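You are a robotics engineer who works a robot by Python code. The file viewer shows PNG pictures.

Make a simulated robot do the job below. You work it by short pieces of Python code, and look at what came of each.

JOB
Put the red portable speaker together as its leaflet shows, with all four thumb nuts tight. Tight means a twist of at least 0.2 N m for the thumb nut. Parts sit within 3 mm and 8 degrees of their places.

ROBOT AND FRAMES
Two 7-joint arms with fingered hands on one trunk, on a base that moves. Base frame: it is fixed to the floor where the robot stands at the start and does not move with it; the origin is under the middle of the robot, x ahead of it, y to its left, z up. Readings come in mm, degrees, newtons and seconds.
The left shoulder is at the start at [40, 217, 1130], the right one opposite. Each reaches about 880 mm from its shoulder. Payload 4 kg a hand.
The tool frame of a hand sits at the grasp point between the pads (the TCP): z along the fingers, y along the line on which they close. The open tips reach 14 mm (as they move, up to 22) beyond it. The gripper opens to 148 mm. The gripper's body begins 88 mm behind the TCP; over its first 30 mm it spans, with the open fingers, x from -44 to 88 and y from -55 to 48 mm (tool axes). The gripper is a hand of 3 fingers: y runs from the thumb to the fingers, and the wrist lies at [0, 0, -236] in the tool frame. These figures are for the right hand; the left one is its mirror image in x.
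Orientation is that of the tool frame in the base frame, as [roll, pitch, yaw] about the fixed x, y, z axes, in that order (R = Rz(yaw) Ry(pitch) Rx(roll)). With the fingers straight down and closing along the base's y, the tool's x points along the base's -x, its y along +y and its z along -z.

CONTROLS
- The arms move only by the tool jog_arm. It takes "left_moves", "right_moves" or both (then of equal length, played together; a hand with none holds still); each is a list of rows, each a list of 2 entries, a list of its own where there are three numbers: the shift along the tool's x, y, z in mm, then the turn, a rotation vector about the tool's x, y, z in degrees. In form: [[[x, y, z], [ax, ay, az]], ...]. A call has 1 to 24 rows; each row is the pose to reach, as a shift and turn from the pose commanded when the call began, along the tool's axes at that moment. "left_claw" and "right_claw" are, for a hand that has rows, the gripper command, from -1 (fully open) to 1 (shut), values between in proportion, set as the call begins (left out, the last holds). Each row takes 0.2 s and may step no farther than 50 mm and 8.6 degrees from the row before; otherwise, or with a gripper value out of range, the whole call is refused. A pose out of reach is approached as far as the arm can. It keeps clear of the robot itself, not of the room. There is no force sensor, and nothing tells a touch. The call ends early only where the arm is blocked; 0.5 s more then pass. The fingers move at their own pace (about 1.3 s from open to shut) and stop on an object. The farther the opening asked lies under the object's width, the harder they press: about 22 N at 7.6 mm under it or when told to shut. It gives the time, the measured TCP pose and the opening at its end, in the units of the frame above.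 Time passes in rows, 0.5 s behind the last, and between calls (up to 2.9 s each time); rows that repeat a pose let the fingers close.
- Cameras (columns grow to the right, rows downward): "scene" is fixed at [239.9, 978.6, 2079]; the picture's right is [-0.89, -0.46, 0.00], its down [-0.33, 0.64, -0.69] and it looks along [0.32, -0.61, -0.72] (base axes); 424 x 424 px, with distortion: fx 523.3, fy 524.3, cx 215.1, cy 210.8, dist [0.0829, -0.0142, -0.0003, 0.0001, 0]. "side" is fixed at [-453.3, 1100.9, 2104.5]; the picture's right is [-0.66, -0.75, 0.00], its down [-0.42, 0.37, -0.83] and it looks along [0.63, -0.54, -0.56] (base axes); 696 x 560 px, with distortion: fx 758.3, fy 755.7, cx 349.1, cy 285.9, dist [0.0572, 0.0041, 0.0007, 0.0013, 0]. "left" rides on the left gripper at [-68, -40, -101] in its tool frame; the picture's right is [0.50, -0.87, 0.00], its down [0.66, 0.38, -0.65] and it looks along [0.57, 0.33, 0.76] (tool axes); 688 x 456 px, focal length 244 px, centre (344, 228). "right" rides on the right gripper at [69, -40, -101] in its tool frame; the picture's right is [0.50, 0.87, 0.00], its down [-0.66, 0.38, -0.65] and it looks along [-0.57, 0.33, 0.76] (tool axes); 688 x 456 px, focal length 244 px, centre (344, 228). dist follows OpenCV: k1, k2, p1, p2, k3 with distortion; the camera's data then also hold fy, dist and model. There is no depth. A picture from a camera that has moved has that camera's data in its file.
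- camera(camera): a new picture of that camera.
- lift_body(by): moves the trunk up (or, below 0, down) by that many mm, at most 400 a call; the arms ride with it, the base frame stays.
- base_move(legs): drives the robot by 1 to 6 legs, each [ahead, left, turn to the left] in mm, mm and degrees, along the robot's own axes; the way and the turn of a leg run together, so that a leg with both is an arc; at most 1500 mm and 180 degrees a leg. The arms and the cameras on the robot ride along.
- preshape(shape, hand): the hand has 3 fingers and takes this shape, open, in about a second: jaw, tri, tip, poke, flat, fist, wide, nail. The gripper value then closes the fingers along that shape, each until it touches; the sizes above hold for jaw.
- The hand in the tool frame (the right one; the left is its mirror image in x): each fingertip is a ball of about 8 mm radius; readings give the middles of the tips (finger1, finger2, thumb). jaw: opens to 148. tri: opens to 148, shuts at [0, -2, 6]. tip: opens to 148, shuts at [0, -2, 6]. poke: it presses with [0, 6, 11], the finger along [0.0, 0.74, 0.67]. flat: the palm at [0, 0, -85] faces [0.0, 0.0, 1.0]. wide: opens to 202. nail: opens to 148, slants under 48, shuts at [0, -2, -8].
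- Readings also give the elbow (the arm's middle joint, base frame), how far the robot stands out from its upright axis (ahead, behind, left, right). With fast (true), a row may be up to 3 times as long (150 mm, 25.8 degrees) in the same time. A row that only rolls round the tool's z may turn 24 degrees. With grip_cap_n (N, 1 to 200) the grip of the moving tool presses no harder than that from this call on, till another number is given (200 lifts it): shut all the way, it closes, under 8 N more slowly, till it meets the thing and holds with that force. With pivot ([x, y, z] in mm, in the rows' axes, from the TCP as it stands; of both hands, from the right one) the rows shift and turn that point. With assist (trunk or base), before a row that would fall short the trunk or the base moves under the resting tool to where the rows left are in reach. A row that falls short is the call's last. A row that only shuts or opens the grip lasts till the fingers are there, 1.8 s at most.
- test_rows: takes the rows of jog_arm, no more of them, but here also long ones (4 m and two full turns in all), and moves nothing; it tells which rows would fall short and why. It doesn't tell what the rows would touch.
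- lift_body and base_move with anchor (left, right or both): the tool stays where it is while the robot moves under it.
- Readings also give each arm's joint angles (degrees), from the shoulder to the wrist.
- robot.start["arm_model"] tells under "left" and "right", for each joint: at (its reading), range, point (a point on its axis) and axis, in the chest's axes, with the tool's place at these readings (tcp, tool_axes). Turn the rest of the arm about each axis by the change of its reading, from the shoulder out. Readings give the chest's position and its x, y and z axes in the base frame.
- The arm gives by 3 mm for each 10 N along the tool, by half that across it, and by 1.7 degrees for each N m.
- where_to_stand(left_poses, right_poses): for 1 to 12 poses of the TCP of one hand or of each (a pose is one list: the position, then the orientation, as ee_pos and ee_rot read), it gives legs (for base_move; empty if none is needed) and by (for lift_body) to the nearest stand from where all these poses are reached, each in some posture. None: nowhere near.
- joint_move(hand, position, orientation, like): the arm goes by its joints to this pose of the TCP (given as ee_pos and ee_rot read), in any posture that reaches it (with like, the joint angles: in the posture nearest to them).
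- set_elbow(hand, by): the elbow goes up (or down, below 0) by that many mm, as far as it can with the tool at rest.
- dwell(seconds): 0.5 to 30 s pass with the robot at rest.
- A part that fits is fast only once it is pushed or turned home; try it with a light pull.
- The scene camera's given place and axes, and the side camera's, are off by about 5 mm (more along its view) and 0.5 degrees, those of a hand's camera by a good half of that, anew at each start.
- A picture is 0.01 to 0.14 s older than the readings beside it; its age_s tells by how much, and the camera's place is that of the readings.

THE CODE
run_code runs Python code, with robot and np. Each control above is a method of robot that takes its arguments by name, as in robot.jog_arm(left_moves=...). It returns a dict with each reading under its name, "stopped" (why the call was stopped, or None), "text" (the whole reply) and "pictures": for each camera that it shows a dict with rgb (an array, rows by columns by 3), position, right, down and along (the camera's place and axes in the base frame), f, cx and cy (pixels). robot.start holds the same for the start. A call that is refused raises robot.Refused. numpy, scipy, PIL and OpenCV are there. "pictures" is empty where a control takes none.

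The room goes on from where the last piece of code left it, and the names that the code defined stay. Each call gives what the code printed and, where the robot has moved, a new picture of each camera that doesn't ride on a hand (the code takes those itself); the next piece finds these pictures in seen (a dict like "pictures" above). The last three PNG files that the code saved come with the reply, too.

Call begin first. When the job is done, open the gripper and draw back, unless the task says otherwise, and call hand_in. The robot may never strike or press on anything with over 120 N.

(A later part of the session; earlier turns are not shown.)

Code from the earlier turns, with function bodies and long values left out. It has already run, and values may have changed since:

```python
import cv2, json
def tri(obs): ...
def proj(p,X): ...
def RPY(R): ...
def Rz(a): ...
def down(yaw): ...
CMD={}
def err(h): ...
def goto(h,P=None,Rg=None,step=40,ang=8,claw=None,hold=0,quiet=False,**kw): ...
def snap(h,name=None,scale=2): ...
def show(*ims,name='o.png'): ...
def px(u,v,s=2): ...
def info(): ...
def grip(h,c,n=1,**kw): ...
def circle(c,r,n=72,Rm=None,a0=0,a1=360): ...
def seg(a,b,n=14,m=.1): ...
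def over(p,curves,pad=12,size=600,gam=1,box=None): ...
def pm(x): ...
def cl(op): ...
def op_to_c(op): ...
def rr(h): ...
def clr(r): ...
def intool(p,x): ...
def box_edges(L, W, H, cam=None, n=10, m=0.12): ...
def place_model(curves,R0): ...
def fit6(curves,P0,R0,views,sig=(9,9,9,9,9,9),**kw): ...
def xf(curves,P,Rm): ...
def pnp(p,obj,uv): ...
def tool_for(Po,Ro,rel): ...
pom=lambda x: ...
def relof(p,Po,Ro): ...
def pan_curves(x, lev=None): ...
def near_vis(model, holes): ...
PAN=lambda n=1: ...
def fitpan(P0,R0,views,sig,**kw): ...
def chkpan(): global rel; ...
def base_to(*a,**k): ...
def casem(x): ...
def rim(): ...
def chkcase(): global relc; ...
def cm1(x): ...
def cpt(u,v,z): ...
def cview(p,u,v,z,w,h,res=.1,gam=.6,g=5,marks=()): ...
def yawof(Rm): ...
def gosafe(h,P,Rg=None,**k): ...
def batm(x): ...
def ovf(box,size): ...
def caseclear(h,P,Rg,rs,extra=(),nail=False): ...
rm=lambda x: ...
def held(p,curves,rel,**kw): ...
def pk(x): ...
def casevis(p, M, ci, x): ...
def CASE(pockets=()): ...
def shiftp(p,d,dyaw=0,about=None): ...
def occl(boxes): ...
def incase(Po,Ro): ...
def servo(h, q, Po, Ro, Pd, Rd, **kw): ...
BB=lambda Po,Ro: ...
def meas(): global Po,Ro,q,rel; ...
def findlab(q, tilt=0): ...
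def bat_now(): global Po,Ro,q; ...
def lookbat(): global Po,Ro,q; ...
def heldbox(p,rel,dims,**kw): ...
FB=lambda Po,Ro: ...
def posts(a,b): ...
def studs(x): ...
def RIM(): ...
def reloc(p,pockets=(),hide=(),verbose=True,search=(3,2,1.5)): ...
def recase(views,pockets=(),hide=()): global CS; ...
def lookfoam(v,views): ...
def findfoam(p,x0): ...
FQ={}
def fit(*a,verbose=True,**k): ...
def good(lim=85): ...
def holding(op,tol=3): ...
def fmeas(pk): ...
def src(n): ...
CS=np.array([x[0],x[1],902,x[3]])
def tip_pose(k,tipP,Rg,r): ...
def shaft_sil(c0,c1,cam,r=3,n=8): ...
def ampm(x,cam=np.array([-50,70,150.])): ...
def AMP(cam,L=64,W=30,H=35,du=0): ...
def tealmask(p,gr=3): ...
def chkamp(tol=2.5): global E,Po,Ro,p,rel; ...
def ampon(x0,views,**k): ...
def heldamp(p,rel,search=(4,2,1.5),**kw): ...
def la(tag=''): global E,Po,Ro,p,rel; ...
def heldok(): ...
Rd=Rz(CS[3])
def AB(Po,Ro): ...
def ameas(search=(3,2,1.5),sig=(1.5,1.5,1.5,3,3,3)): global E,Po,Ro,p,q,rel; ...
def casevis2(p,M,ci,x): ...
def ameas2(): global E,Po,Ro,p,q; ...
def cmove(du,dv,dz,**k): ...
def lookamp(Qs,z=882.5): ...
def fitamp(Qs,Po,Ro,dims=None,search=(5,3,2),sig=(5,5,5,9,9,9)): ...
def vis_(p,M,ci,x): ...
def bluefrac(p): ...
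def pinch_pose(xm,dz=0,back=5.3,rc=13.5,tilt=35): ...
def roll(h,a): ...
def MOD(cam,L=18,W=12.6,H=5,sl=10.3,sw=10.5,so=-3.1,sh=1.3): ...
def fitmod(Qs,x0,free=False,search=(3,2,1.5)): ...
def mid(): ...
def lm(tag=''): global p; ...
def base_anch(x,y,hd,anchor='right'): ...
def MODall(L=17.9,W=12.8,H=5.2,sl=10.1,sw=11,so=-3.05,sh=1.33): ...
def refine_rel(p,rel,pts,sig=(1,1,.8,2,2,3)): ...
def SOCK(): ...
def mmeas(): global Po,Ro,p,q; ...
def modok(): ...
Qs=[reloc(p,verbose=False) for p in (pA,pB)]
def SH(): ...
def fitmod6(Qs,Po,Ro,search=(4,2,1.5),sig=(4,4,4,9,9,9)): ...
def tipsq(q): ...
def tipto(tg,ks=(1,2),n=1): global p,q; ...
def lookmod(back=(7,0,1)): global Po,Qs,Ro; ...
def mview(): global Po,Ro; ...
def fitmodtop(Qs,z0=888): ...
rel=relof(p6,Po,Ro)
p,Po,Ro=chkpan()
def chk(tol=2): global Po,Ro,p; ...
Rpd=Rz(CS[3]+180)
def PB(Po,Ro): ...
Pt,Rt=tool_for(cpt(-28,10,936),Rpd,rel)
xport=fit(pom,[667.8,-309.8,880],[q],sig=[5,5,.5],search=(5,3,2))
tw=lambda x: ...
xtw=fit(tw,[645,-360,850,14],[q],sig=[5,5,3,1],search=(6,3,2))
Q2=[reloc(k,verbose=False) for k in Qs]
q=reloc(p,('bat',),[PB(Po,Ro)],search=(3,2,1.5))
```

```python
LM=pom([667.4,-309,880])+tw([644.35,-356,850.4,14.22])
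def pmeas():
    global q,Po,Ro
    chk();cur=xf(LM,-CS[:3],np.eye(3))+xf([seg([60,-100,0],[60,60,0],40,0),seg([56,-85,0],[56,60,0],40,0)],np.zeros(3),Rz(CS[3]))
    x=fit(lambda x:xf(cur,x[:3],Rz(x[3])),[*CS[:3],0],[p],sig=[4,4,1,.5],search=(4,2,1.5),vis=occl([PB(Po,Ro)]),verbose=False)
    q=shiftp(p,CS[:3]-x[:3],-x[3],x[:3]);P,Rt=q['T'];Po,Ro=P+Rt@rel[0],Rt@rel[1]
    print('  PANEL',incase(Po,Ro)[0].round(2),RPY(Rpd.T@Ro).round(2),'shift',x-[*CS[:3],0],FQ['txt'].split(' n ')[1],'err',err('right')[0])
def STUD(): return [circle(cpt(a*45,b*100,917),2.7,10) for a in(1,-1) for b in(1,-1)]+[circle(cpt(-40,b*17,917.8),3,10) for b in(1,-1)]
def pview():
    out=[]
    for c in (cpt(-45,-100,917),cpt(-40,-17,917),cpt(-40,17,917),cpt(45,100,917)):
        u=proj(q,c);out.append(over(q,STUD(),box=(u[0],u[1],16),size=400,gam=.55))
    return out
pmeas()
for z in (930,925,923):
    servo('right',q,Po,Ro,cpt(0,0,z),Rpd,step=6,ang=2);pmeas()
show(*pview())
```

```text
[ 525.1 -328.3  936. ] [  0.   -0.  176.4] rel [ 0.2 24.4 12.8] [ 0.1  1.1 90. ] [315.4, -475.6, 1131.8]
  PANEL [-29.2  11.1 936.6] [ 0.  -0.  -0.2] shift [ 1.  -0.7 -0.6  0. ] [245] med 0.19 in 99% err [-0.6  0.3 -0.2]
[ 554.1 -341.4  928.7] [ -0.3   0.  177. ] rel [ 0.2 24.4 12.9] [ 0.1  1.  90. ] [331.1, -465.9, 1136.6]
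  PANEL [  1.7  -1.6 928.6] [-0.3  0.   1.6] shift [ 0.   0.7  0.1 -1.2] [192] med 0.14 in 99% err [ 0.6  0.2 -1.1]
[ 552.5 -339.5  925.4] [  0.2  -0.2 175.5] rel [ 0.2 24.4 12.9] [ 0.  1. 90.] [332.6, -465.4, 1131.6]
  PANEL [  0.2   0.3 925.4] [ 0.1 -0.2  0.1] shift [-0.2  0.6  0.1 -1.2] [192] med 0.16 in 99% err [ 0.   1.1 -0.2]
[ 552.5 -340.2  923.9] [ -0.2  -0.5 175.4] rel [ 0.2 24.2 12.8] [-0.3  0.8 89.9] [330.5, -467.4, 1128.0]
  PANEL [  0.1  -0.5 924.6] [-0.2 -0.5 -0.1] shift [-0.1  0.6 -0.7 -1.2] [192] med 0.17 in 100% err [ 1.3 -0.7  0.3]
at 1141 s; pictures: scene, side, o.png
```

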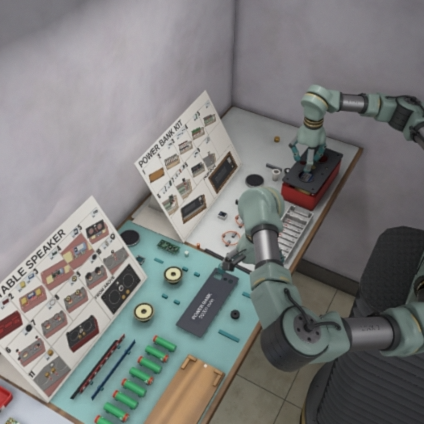

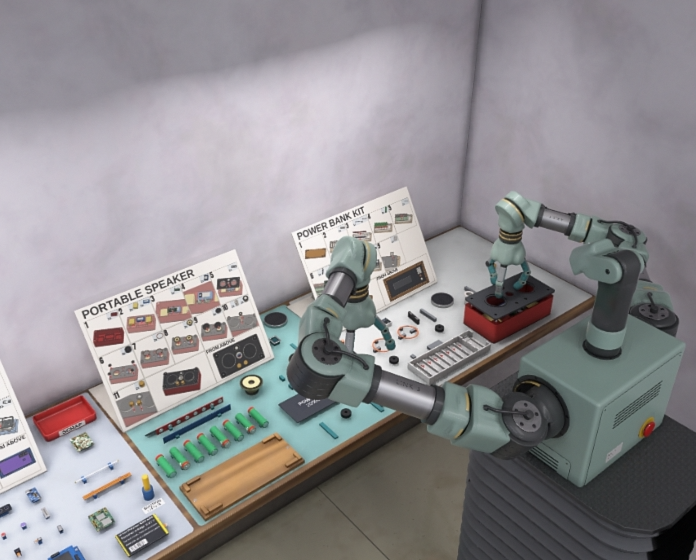

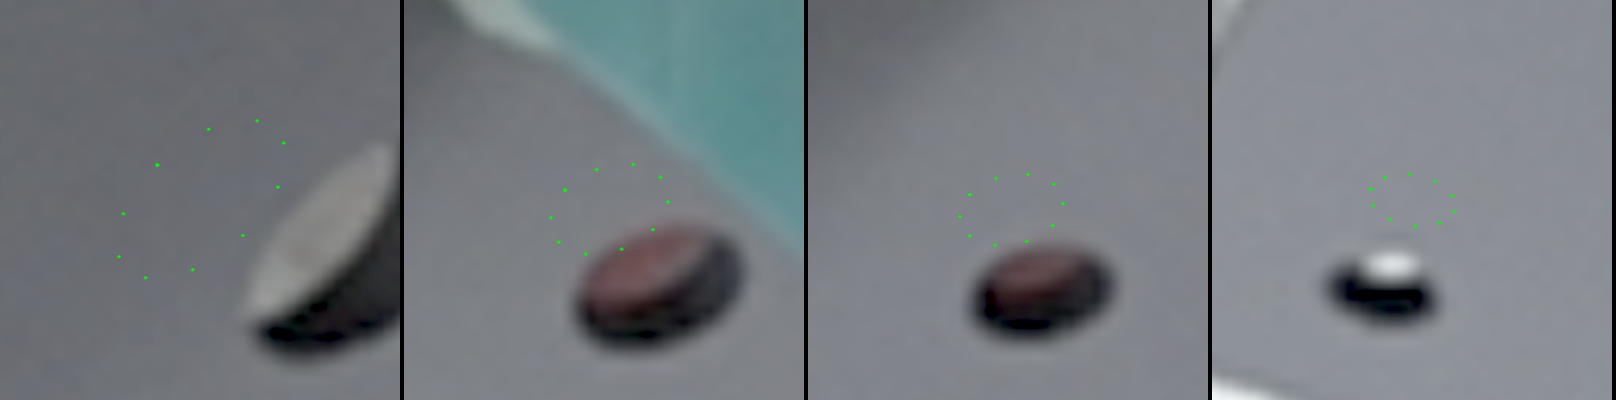

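```python
xtw=fit(tw,[644.2,-357,853,14],[Q2[0],Q2[2]],sig=[5,5,5,1],search=(4,3,2))
xport=fit(pom,[667.3,-309,880],[Q2[2]],sig=[5,5,.3],search=(3,2))
LM=pom([667.4,-309,880])+tw(xtw)
def pmeas(sy=.02):
    global q,Po,Ro
    chk();cur=xf(LM,-CS[:3],np.eye(3))
    for s_ in (1,sy):
        x=fit(lambda x:xf(cur,x[:3],Rz(x[3])),[*CS[:3],0],[p],sig=[4,4,.5,s_],search=(4,2,1.5),verbose=False)
        if s_==1: x1=x
    q=shiftp(p,CS[:3]-x[:3],-x[3],x[:3]);P,Rt=q['T'];Po,Ro=P+Rt@rel[0],Rt@rel[1]
    print('  PANEL',incase(Po,Ro)[0].round(2).tolist(),RPY(Rpd.T@Ro).round(2).tolist(),'shift',x-[*CS[:3],0],'free',x1-[*CS[:3],0],FQ['txt'].split(' n ')[1],'err',err('right')[0])
pmeas()
show(over(q,LM+xf(PAN(),Po,Ro)+rm(CS),box=(280,120,130,110),size=1100,gam=.7))
```

```text
fit [642.8, -356.92, 854.1, 14.11] n [48, 31] med 0.26 in 92%
fit [667.13, -309.04, 880.0] n [144] med 0.26 in 100%
[ 552.5 -340.2  923.9] [ -0.2  -0.5 175.4] rel [ 0.2 24.2 12.8] [-0.3  0.8 89.9] [330.5, -467.4, 1128.0]
  PANEL [-0.64, 1.88, 924.48] [-0.24, -0.45, -1.24] shift [ 0.5 -1.8 -0.6 -0. ] free [ 0.4 -1.1 -0.6 -0.4] [192] med 0.20 in 98% err [ 1.3 -0.7  0.3]
at 1141 s; pictures: o.png
```

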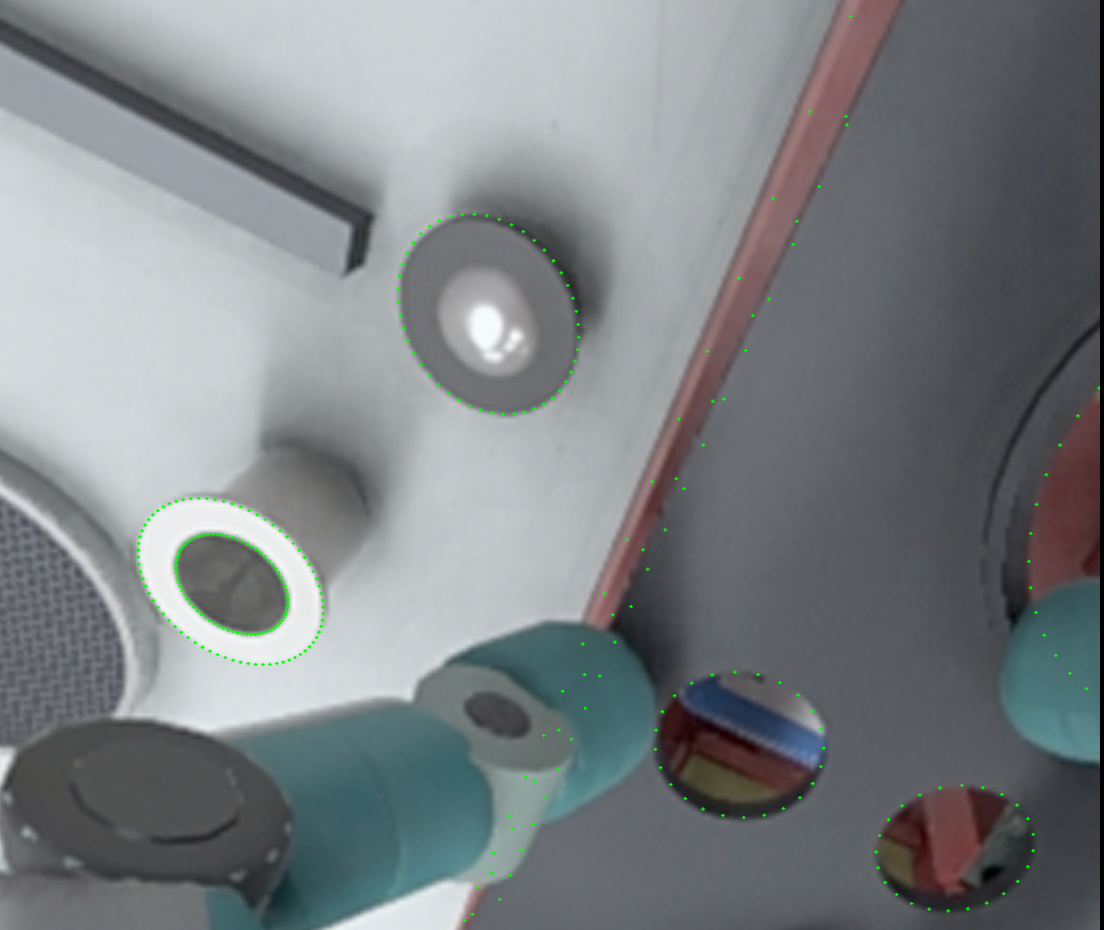

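```python
def pmeas(sy=.15):
    global q,Po,Ro
    chk();cur=xf(LM,-CS[:3],np.eye(3))+xf([seg([60,-75,0],[60,-10,0],60,0)],np.zeros(3),Rz(CS[3]))
    x=fit(lambda x:xf(cur,x[:3],Rz(x[3])),[*CS[:3],0],[p],sig=[4,4,.5,sy],search=(4,2,1.5),verbose=False,pol=[0,0,0,1])
    q=shiftp(p,CS[:3]-x[:3],-x[3],x[:3]);P,Rt=q['T'];Po,Ro=P+Rt@rel[0],Rt@rel[1]
    print('  PANEL',incase(Po,Ro)[0].round(2).tolist(),RPY(Rpd.T@Ro).round(2).tolist(),'shift',(x-[*CS[:3],0]).round(2).tolist(),FQ['txt'].split(' n ')[1],'err',err('right')[0])
pmeas()
for z in (924.5,923):
    servo('right',q,Po,Ro,cpt(0,0,z),Rpd,step=6,ang=2);pmeas()
```

```text
[ 552.5 -340.2  923.9] [ -0.2  -0.4 175.4] rel [ 0.2 24.2 12.8] [-0.3  0.8 90. ] [330.5, -467.4, 1128.0]
  PANEL [-0.58, 1.79, 924.45] [-0.24, -0.44, -1.17] shift [0.46, -1.67, -0.54, -0.07] [252] med 0.15 in 98% err [ 1.3 -0.7  0.3]
[ 552.7 -340.8  923.9] [ -0.3  -0.4 175.6] rel [-0.2 24.2 12.7] [-0.3  0.3 89.3] [329.2, -466.6, 1128.7]
  PANEL [-0.58, 1.3, 924.28] [-0.27, -0.39, -0.97] shift [0.7, -1.77, -0.42, -0.11] [252] med 0.14 in 99% err [0.8 0.1 0.2]
[ 553.6 -342.7  923. ] [ -0.1   0.9 176.5] rel [-0.  24.  12.2] [-0.6  0.7 89.3] [326.8, -469.2, 1129.5]
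  PANEL [0.3, -2.16, 922.67] [-0.11, 0.88, 0.14] shift [0.89, -0.22, 0.32, -0.29] [252] med 0.18 in 100% err [ 0.5 -0.9  0.1]
at 1143 s; pictures: scene, side
```

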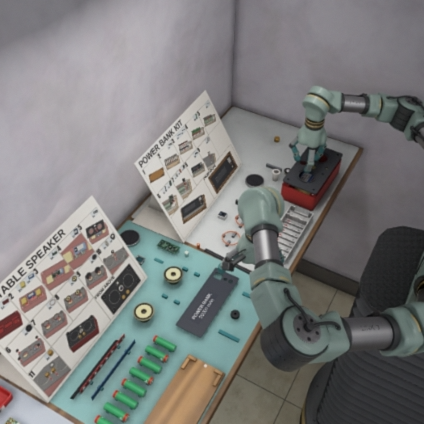

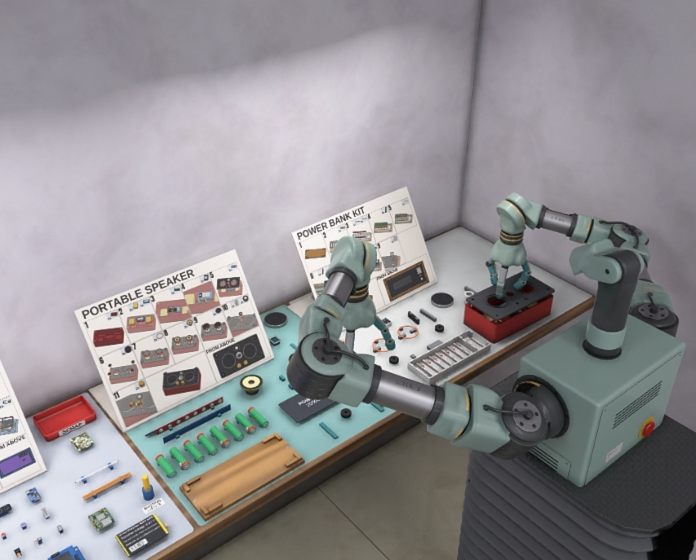

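```python
def pview():
    out=[]
    for c in ((45,100),(40,17),(40,-17),(-45,-100),(45,-100)):
        u=proj(q,Po+Ro@[c[0],c[1],0]);out.append(over(q,STUD(),box=(u[0],u[1],18),size=380,gam=.55))
    return out
show(*pview(),name='a.png')
s=seen['side'];show(cv2.resize(s['rgb'][255:350,455:565],None,fx=9,fy=9,interpolation=cv2.INTER_CUBIC),name='b.png')
# stud height from the earlier views
Qh=[reloc(k,verbose=False) for k in Qs]
xs=fit(lambda x:[circle(cpt(a*45,b*100,x[0]),x[1],12) for a in(1,-1) for b in(1,-1)],[918,2.7],Qh,search=(4,2),sig=[5,1])
ims=[]
for k in Qh:
    for a,b in((1,1),(1,-1),(-1,1),(-1,-1)):
        u=proj(k,cpt(a*45,b*100,912))
        if 20<u[0]<668 and 20<u[1]<330: ims.append(over(k,[circle(cpt(a*45,b*100,z),2.7,12) for z in (902,xs[0])],box=(u[0],u[1],22),size=300,gam=.6))
show(*ims[:6],name='c.png')
```

```text
fit [919.6, 2.15] n [24, 21, 22] med 0.37 in 79%
at 1143 s; pictures: a.png, b.png, c.png
```

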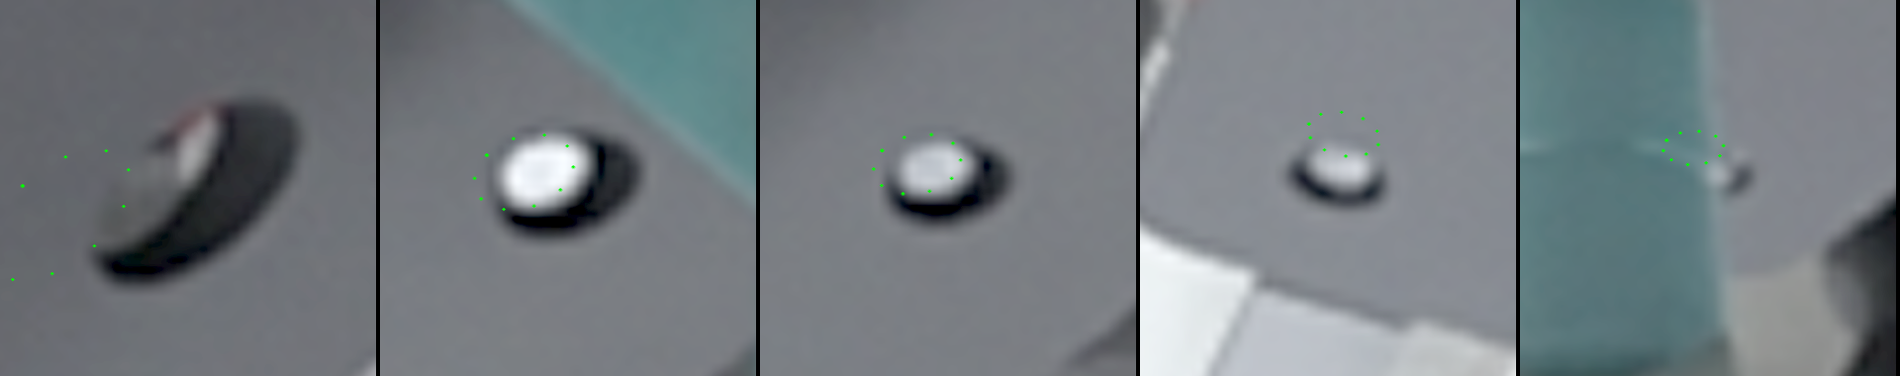

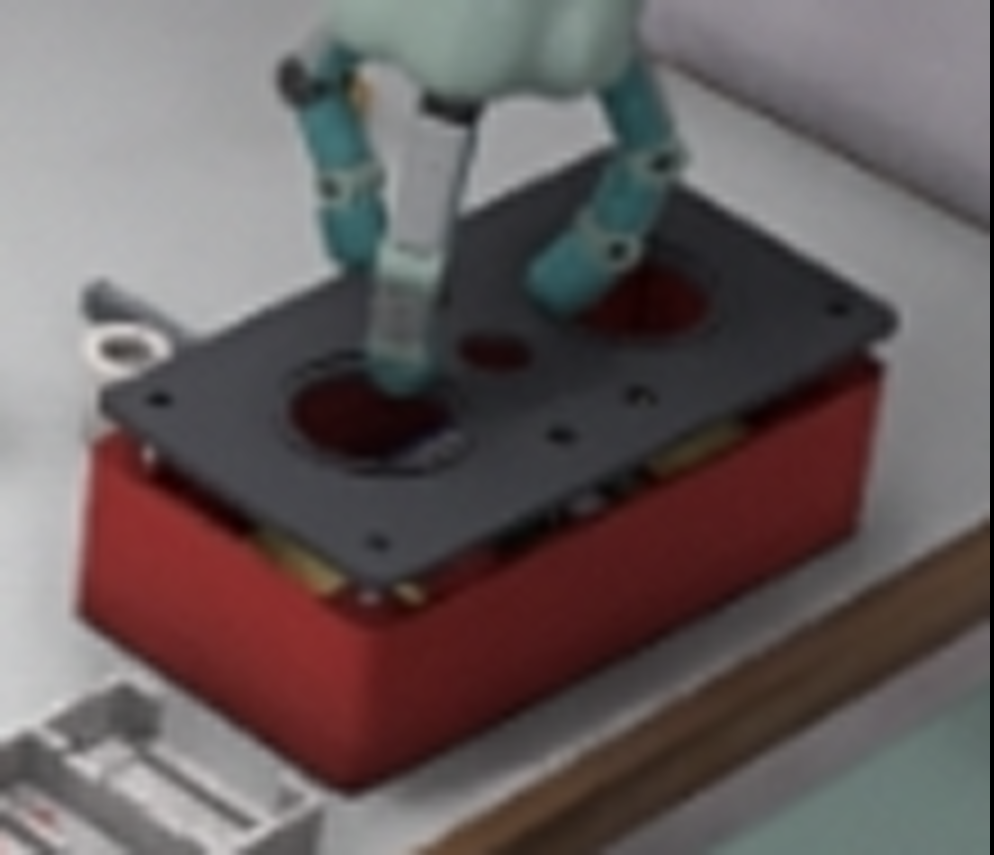

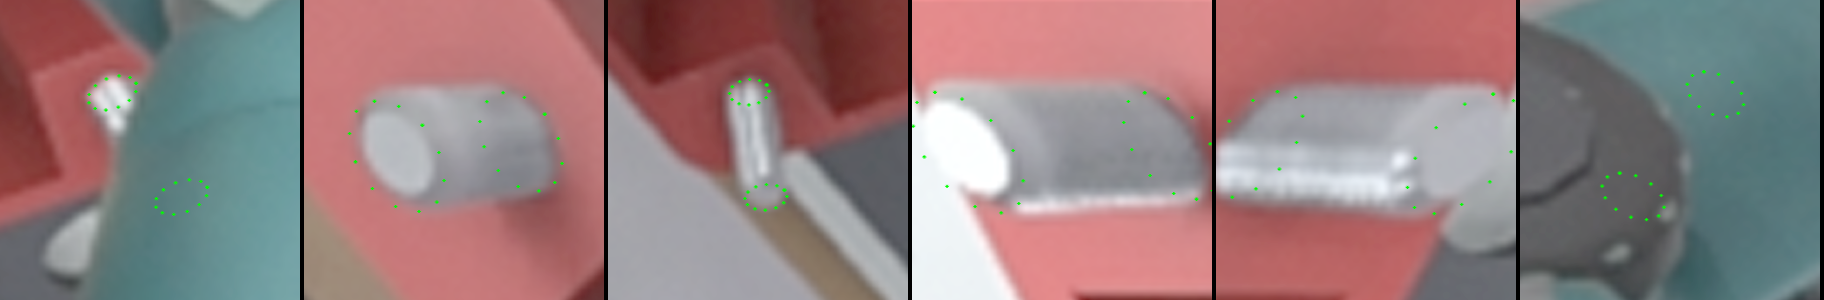

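```python
def STUD(): return [circle(cpt(a*45,b*100,919.7),2.1,10) for a in(1,-1) for b in(1,-1)]+[circle(cpt(-40,b*17,917.8),3,10) for b in(1,-1)]
for d in ((0,.6,-2),(0,.3,-2)):
    cmove(*d);pmeas()
show(*pview(),name='a.png')
```

```text
[ 553.9 -342.4  920.2] [  0.2   0.9 176.6] rel [-0.  24.2 12.5] [-0.4  0.6 89.4] [324.2, -469.2, 1127.8]
  PANEL [0.61, -1.51, 920.62] [0.19, 0.89, 0.07] shift [0.82, -0.48, -0.45, -0.09] [252] med 0.15 in 99% err [ 0.8 -1.1 -0.3]
[ 553.8 -341.9  917.8] [  0.3   0.8 176.7] rel [-0.1 24.2 12.8] [-0.3  0.6 89.5] [326.8, -470.0, 1127.0]
  PANEL [0.55, -1.1, 918.47] [0.3, 0.78, 0.06] shift [0.79, -0.44, -0.64, 0.02] [252] med 0.18 in 99% err [ 0.7 -0.4 -0.2]
at 1144 s; pictures: scene, side, a.png
```

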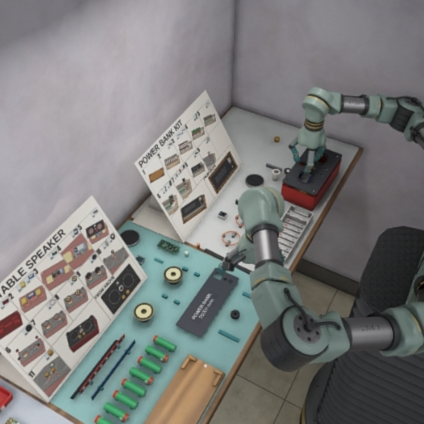

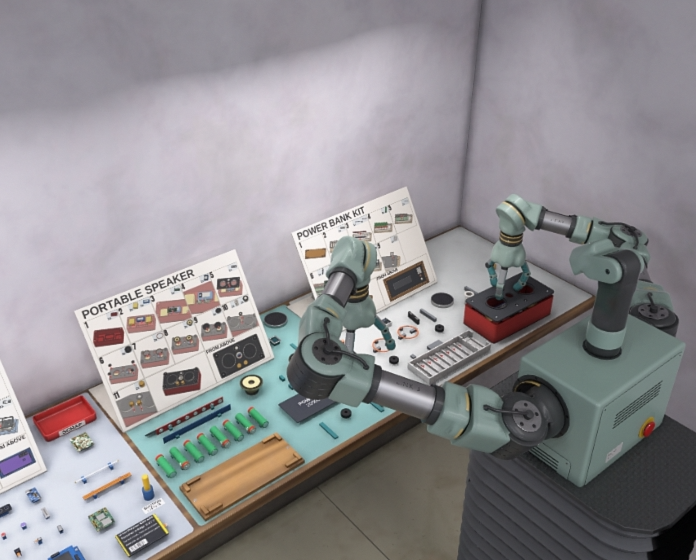

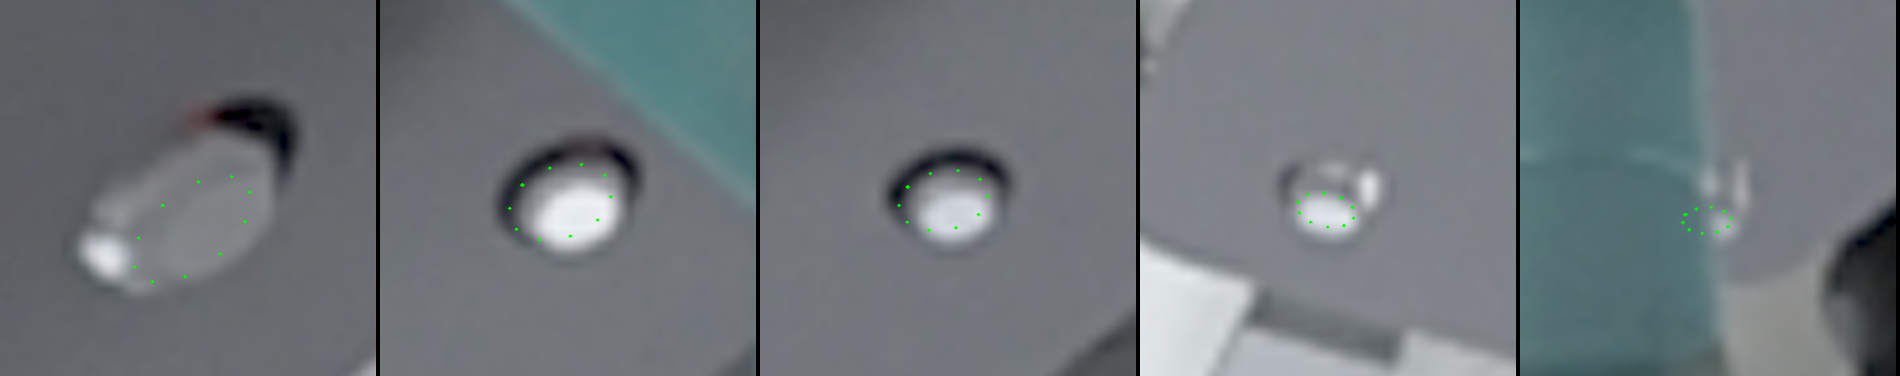

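```python
for d in ((0,.3,-4),(0,0,-4),(0,0,-3),(0,0,-1.8)):
    cmove(*d,step=2);pmeas()
show(*pview(),name='a.png')
```

```text
[ 553.8 -342.   914.2] [  0.4   0.8 176.7] rel [-0.1 24.3 12.8] [-0.3  0.6 89.5] [329.8, -469.5, 1122.4]
  PANEL [0.34, -0.98, 914.56] [0.41, 0.81, 0.13] shift [0.97, -0.73, -0.34, -0.01] [252] med 0.16 in 100% err [ 1.  -0.7  0.3]
[ 553.4 -341.5  909.9] [  0.3   0.7 176.7] rel [-0.1 24.2 12.8] [-0.3  0.5 89.5] [327.0, -469.3, 1123.6]
  PANEL [0.26, -1.05, 910.5] [0.29, 0.68, 0.04] shift [0.69, -0.14, -0.59, 0.04] [252] med 0.16 in 100% err [ 0.2 -0.1 -0.3]
[ 555.8 -342.5  907. ] [ -0.2  -0.4 176.7] rel [ 0.3 21.2 12.4] [-0.7 -0.4 89.5] [328.3, -470.9, 1122.1]
Traceback (most recent call last):
  File "code198", line 3, in <module>
    cmove(*d,step=2);pmeas()
                     ~~~~~^^
  File "code195", line 4, in pmeas
    chk();cur=xf(LM,-CS[:3],np.eye(3))+xf([seg([60,-75,0],[60,-10,0],60,0)],np.zeros(3),Rz(CS[3]))
    ~~~^^
  File "code190", line 5, in chk
    if np.linalg.norm(rel[0]-r0)>tol or abs(rr('right')[0][0]-35)>3: raise RuntimeError('slipped')
                                                                     ^^^^^^^^^^^^^^^^^^^^^^^^^^^^^
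RuntimeError: slipped
at 1147 s; pictures: scene, side
```

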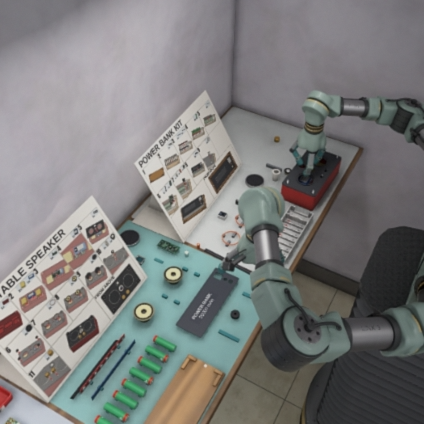

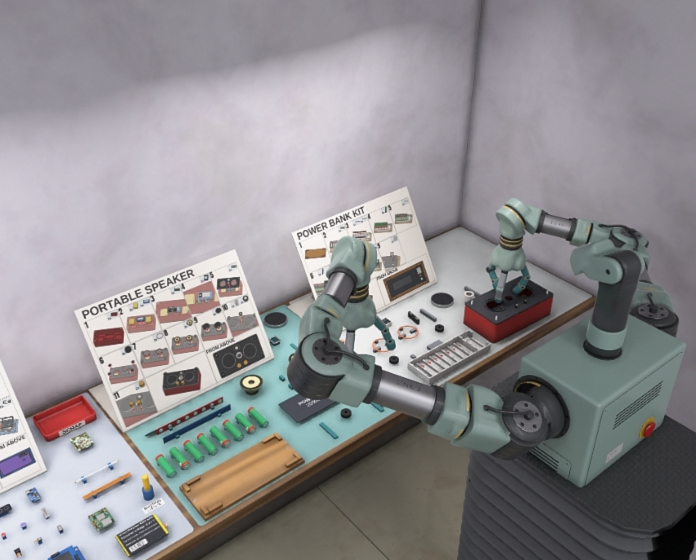

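```python
print(rr('right'),err('right'))
cmove(0,0,1,claw=clr(44),hold=2);print(rr('right'))
cmove(0,0,40,step=10)
gosafe('right',cpt(0,10,965),down(147),claw=clr(70));pA=snap('right')
gosafe('right',cpt(0,0,965),down(30));pB=snap('right')
for k in (pA,pB):
    Po,Ro=fitpan(cpt(2,-1,906),Rpd,[k],(9,9,3,2,2,3),search=(6,3,2));print(incase(Po,Ro)[0],RPY(Rpd.T@Ro))
show(over(pA,xf(PAN(),Po,Ro),size=950,gam=.7),over(pB,xf(PAN(),Po,Ro),size=950,gam=.7))
```

```text
(array([33.4, 33.9, 23.9]), array([4.8, 5.4, 0.9])) (array([-1.1, -0.7, -0.6]), array([ 0.2, -0. , -0.1]))
(array([43.7, 43.6, 44. ]), array([5.7, 6.3, 6.3]))
fit [554.72, -342.51, 907.45, 0.15, 0.29, -0.12] n [139] med 0.18 in 89%
[  2.3  -2.1 907.4] [-0.1 -0.3 -0.1]
fit [554.32, -343.2, 907.83, -0.06, 0.0, -0.08] n [147] med 0.16 in 93%
[  1.9  -2.8 907.8] [ 0.1  0.  -0.1]
at 1157 s; pictures: scene, side, o.png
```

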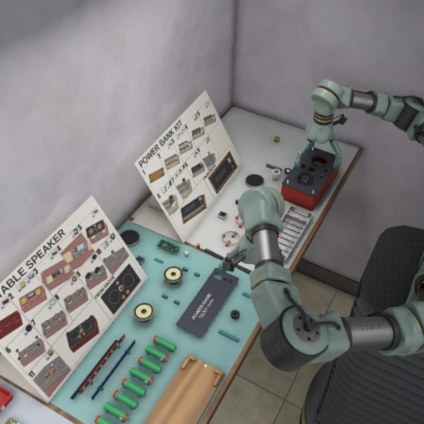

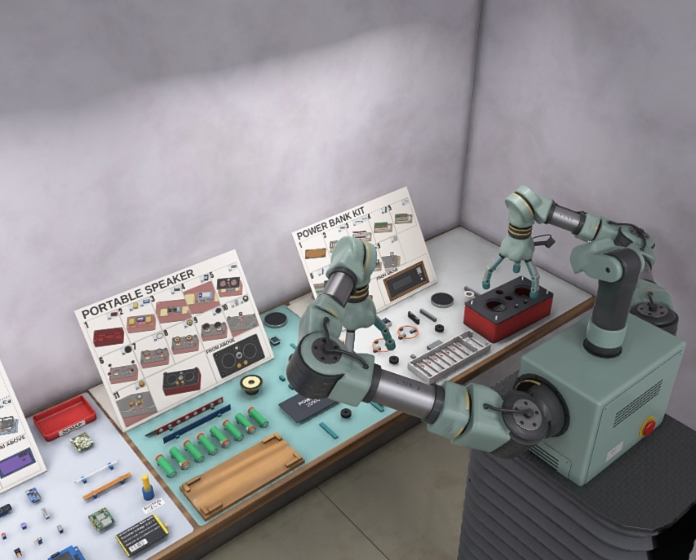

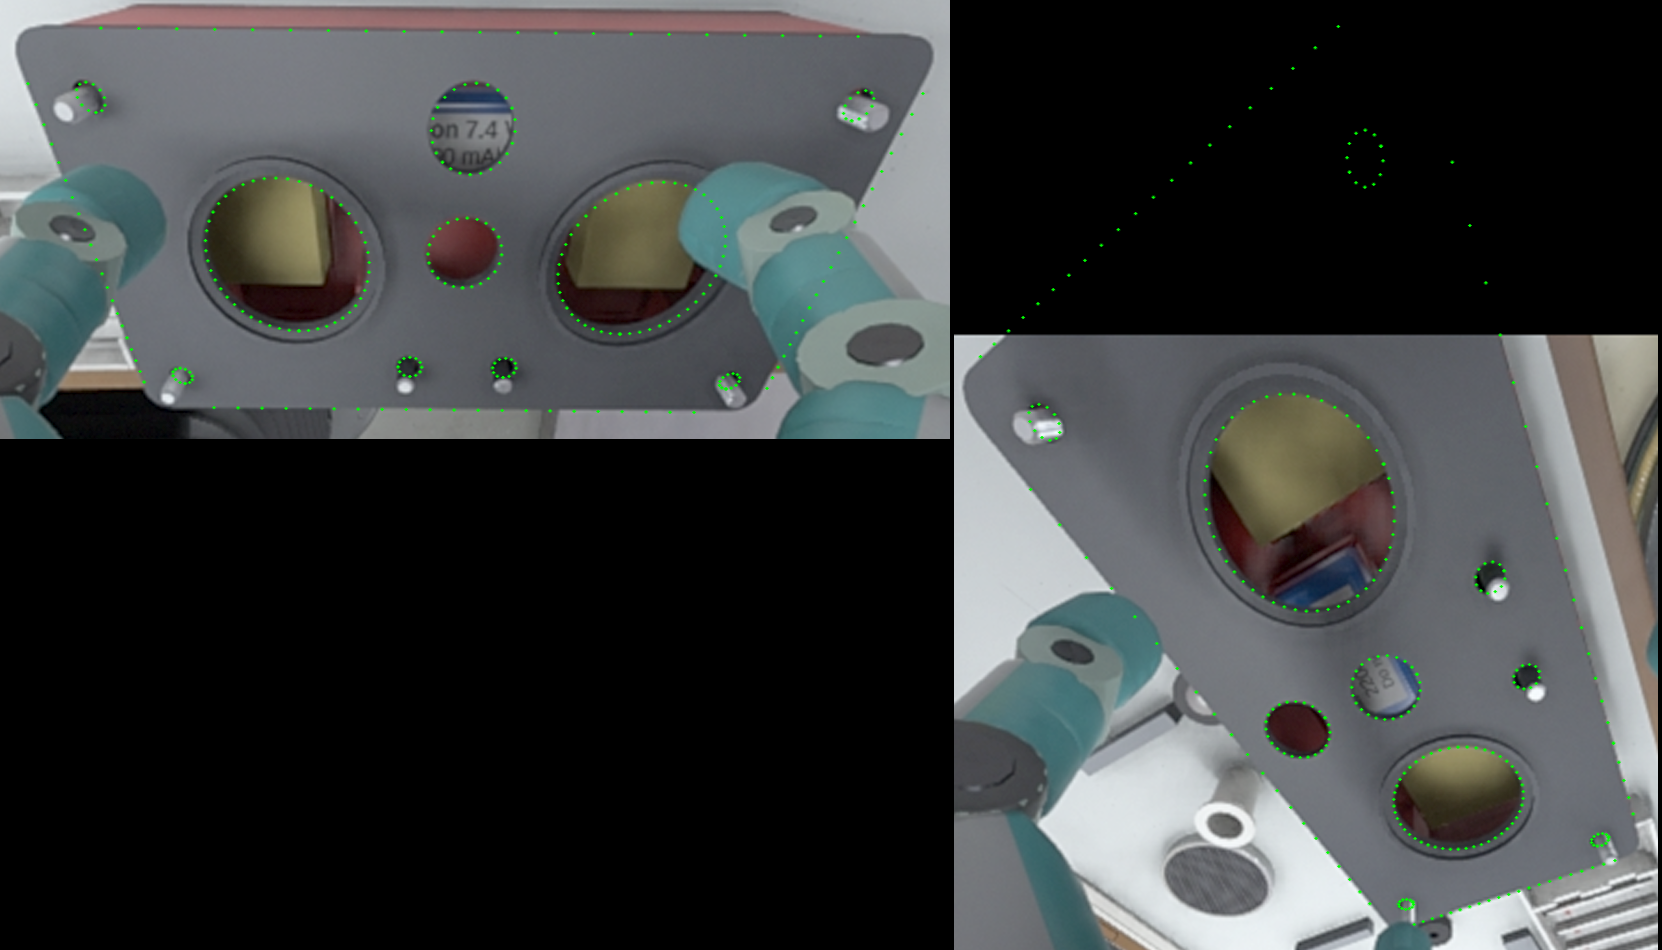

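```python
def repan(views,search=(6,3,2),cur=None,vis=None,verbose=True):
    global CS,Rd,Rpd
    cur=PAN()[:10] if cur is None else cur
    m=lambda x:xf(cur,x[:3],Rz(x[3]+180));nv=near_vis(m,range(4,len(cur)))
    x=fit(m,[CS[0],CS[1],ZP,CS[3]],views,sig=[9,9,1,4],search=search,vis=(lambda *a:nv(*a)&vis(*a)) if vis else nv,verbose=verbose)
    return x
ZP=907.3
x=repan([pA,pB]);CS=np.array([x[0],x[1],902,x[3]]);Rd=Rz(CS[3]);Rpd=Rz(CS[3]+180)
gosafe('right',[635,-170,950],down(30),claw=clr(45))
gosafe('right',[635,-156,885],down(30));pa=snap('right','a')
gosafe('right',[635,-156,885],down(150));pb=snap('right','b');info()
```

```text
fit [554.55, -342.64, 907.23, -3.41] n [115, 131] med 0.26 in 94%
left [492.4, 277.2, 1078.1] [179.0, 0.1, -81.0] q [121.8, 49.2, -99.3, 107.3, -107.2, 122.0, 26.1] el [323.9, 498.1, 1264.2] open 147.6
right [636.1, -157.0, 885.0] [180.0, -0.2, -29.9] q [91.3, 28.9, -93.9, 78.2, -121.5, 104.9, -44.8] el [420.9, -343.6, 1136.9] open 74.0
[51.7, 25.8, -0.7] [692.0, 276.0, 545.0, 437.0] [58.7, 28.9, 1132.5]
at 1165 s; pictures: scene, side, a.png, b.png
```

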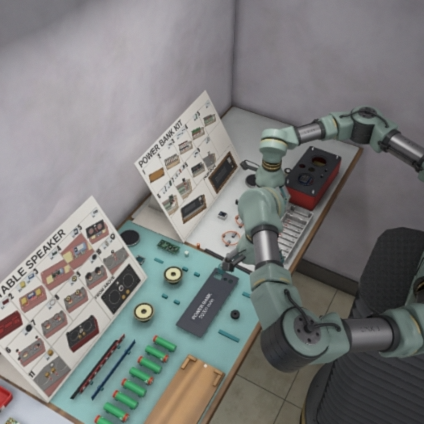

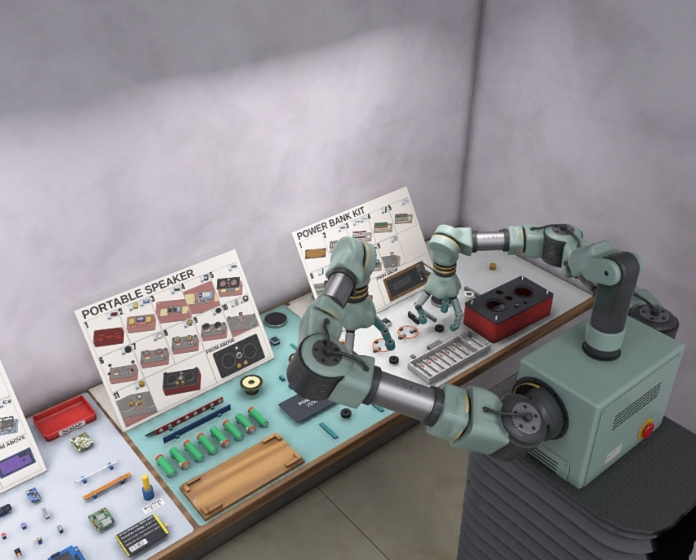

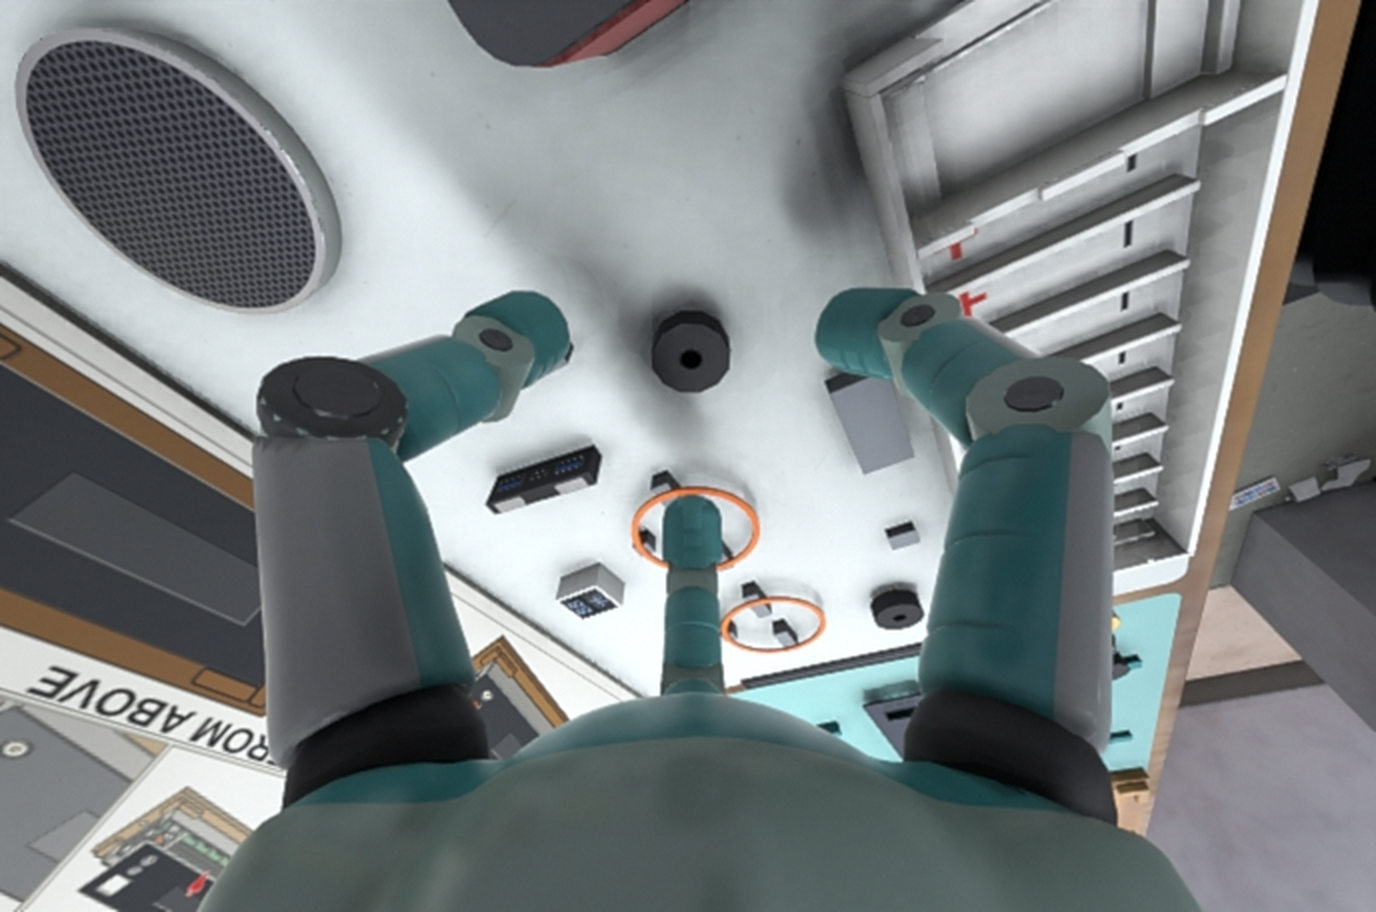

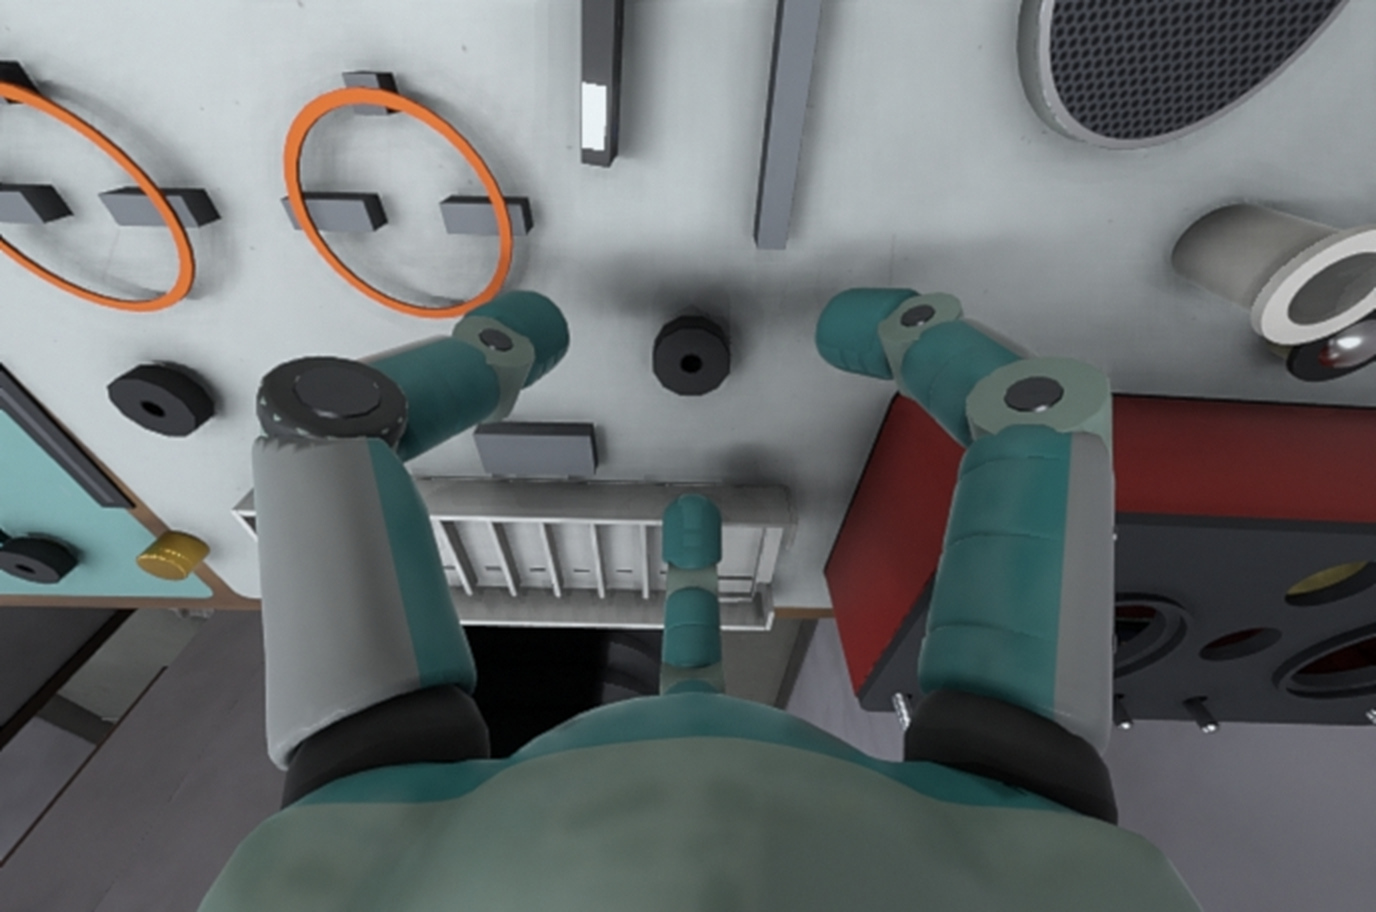

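```python
c,e=tri([(pa,*px(690,358)),(pb,*px(690,362))]);print(c,e)
def NUT(cam,r=12,h=10,rh=2.9):
    a=np.degrees(np.arctan2(cam[1],cam[0]))
    return [circle([0,0,0],r,30,a0=a+95,a1=a+265),circle([0,0,-h],r,24,a0=a-70,a1=a+70),circle([0,0,0],rh,16)]
def fitnut(Qs,c,free=False,search=(4,2,1.5),sz=3,ND=None,**k):
    cams=[q['position']-c for q in Qs];ids=np.repeat(np.arange(len(Qs)),3)
    vis=lambda p,M,ci,x:ids[ci]==[i for i,q in enumerate(Qs) if q is p][0]
    m=lambda x:xf(sum([NUT(cm,*(x[3:] if free else NDIM)) for cm in cams],[]),x[:3],np.eye(3))
    x=fit(m,list(c[:3])+(list(NDIM) if free else []),Qs,sig=[9,9,sz]+([3,5,1] if free else []),search=search,vis=vis,**k)
    return x,[over(q,xf(NUT(cm,*(x[3:] if free else NDIM)),x[:3],np.eye(3)),size=500,gam=.45,pad=8) for q,cm in zip(Qs,cams)]
NDIM=(12,10,2.9)
x,ims=fitnut([pa,pb],c,True);show(*ims)
```

```text
[ 636.  -155.7  853.6] [0.25, 0.25]
fit [635.9, -155.83, 854.42, 12.49, 8.63, 3.38] n [70, 70] med 0.14 in 100%
at 1165 s; pictures: o.png
```

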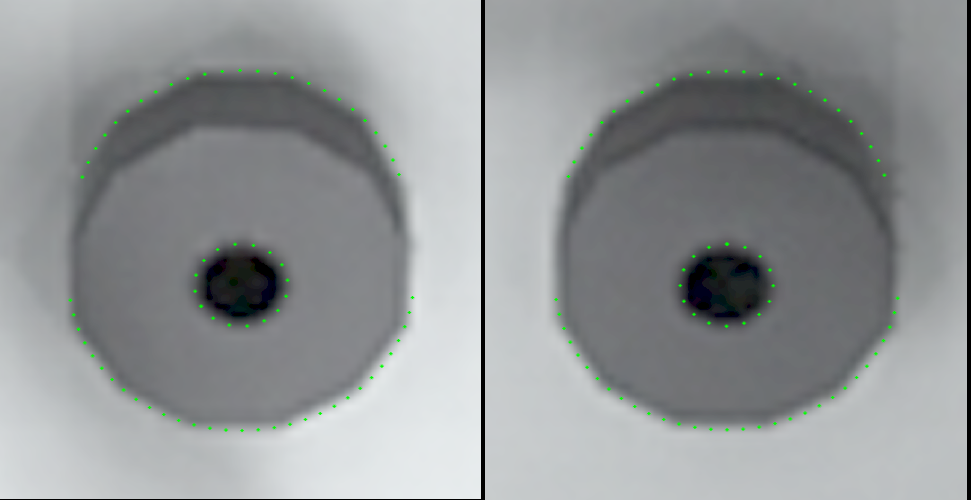

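```python
NDIM=(12.5,8.6,3.35)
def nut_pick(c,yaw=235,cap=14):
    global nrel,p
    gosafe('right',[c[0],c[1],880],down(yaw),claw=clr(28));grip('right',clr(28),2,grip_cap_n=cap)
    p=snap('right');x,ims=fitnut([p],np.array([c[0],c[1],854.3]),sz=.3,search=(6,3,2));good(85)
    P=np.array([x[0],x[1],857.6])
    goto('right',P+[0,0,6],step=10);goto('right',P,step=4)
    p=snap('right');x,ims=fitnut([p],x,sz=.5,search=(3,2));d=x[:2]-p['T'][0][:2];print('off',d,'z',p['T'][0][2])
    if np.linalg.norm(d)>.9: goto('right',CMD['right'][0]+[d[0],d[1],0])
    grip('right',1,3,grip_cap_n=cap);print(rr('right'),err('right')[0])
    goto('right',CMD['right'][0]+[0,0,12],step=4);p=snap('right')
    P,Rt=p['T'];x,ims=fitnut([p],P+Rt@[0,0,3.3],sz=1,search=(3,2,1.5));nrel=Rt.T@(x-P);print('nrel',nrel,rr('right')[0])
    return over(p,xf(NUT(p['position']-x,*NDIM),x,np.eye(3)),box=(344,185,50),size=700,gam=.5)
show(nut_pick([635.9,-155.8]))
```

```text
fit [635.4, -154.91, 854.27] n [70] med 0.14 in 100%
fit [634.47, -154.62, 854.23] n [66] med 0.15 in 100%
off [-0.6  0.1] z 857.2121582182081
(array([17.3, 19.6, 16.6]), array([5. , 4.8, 5.6])) [-1.   0.5  0. ]
fit [635.47, -156.24, 867.36] n [37] med 0.17 in 97%
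nrel [-1.   0.5  2.7] [17.3 19.6 16.6]
at 1173 s; pictures: scene, side, o.png
```

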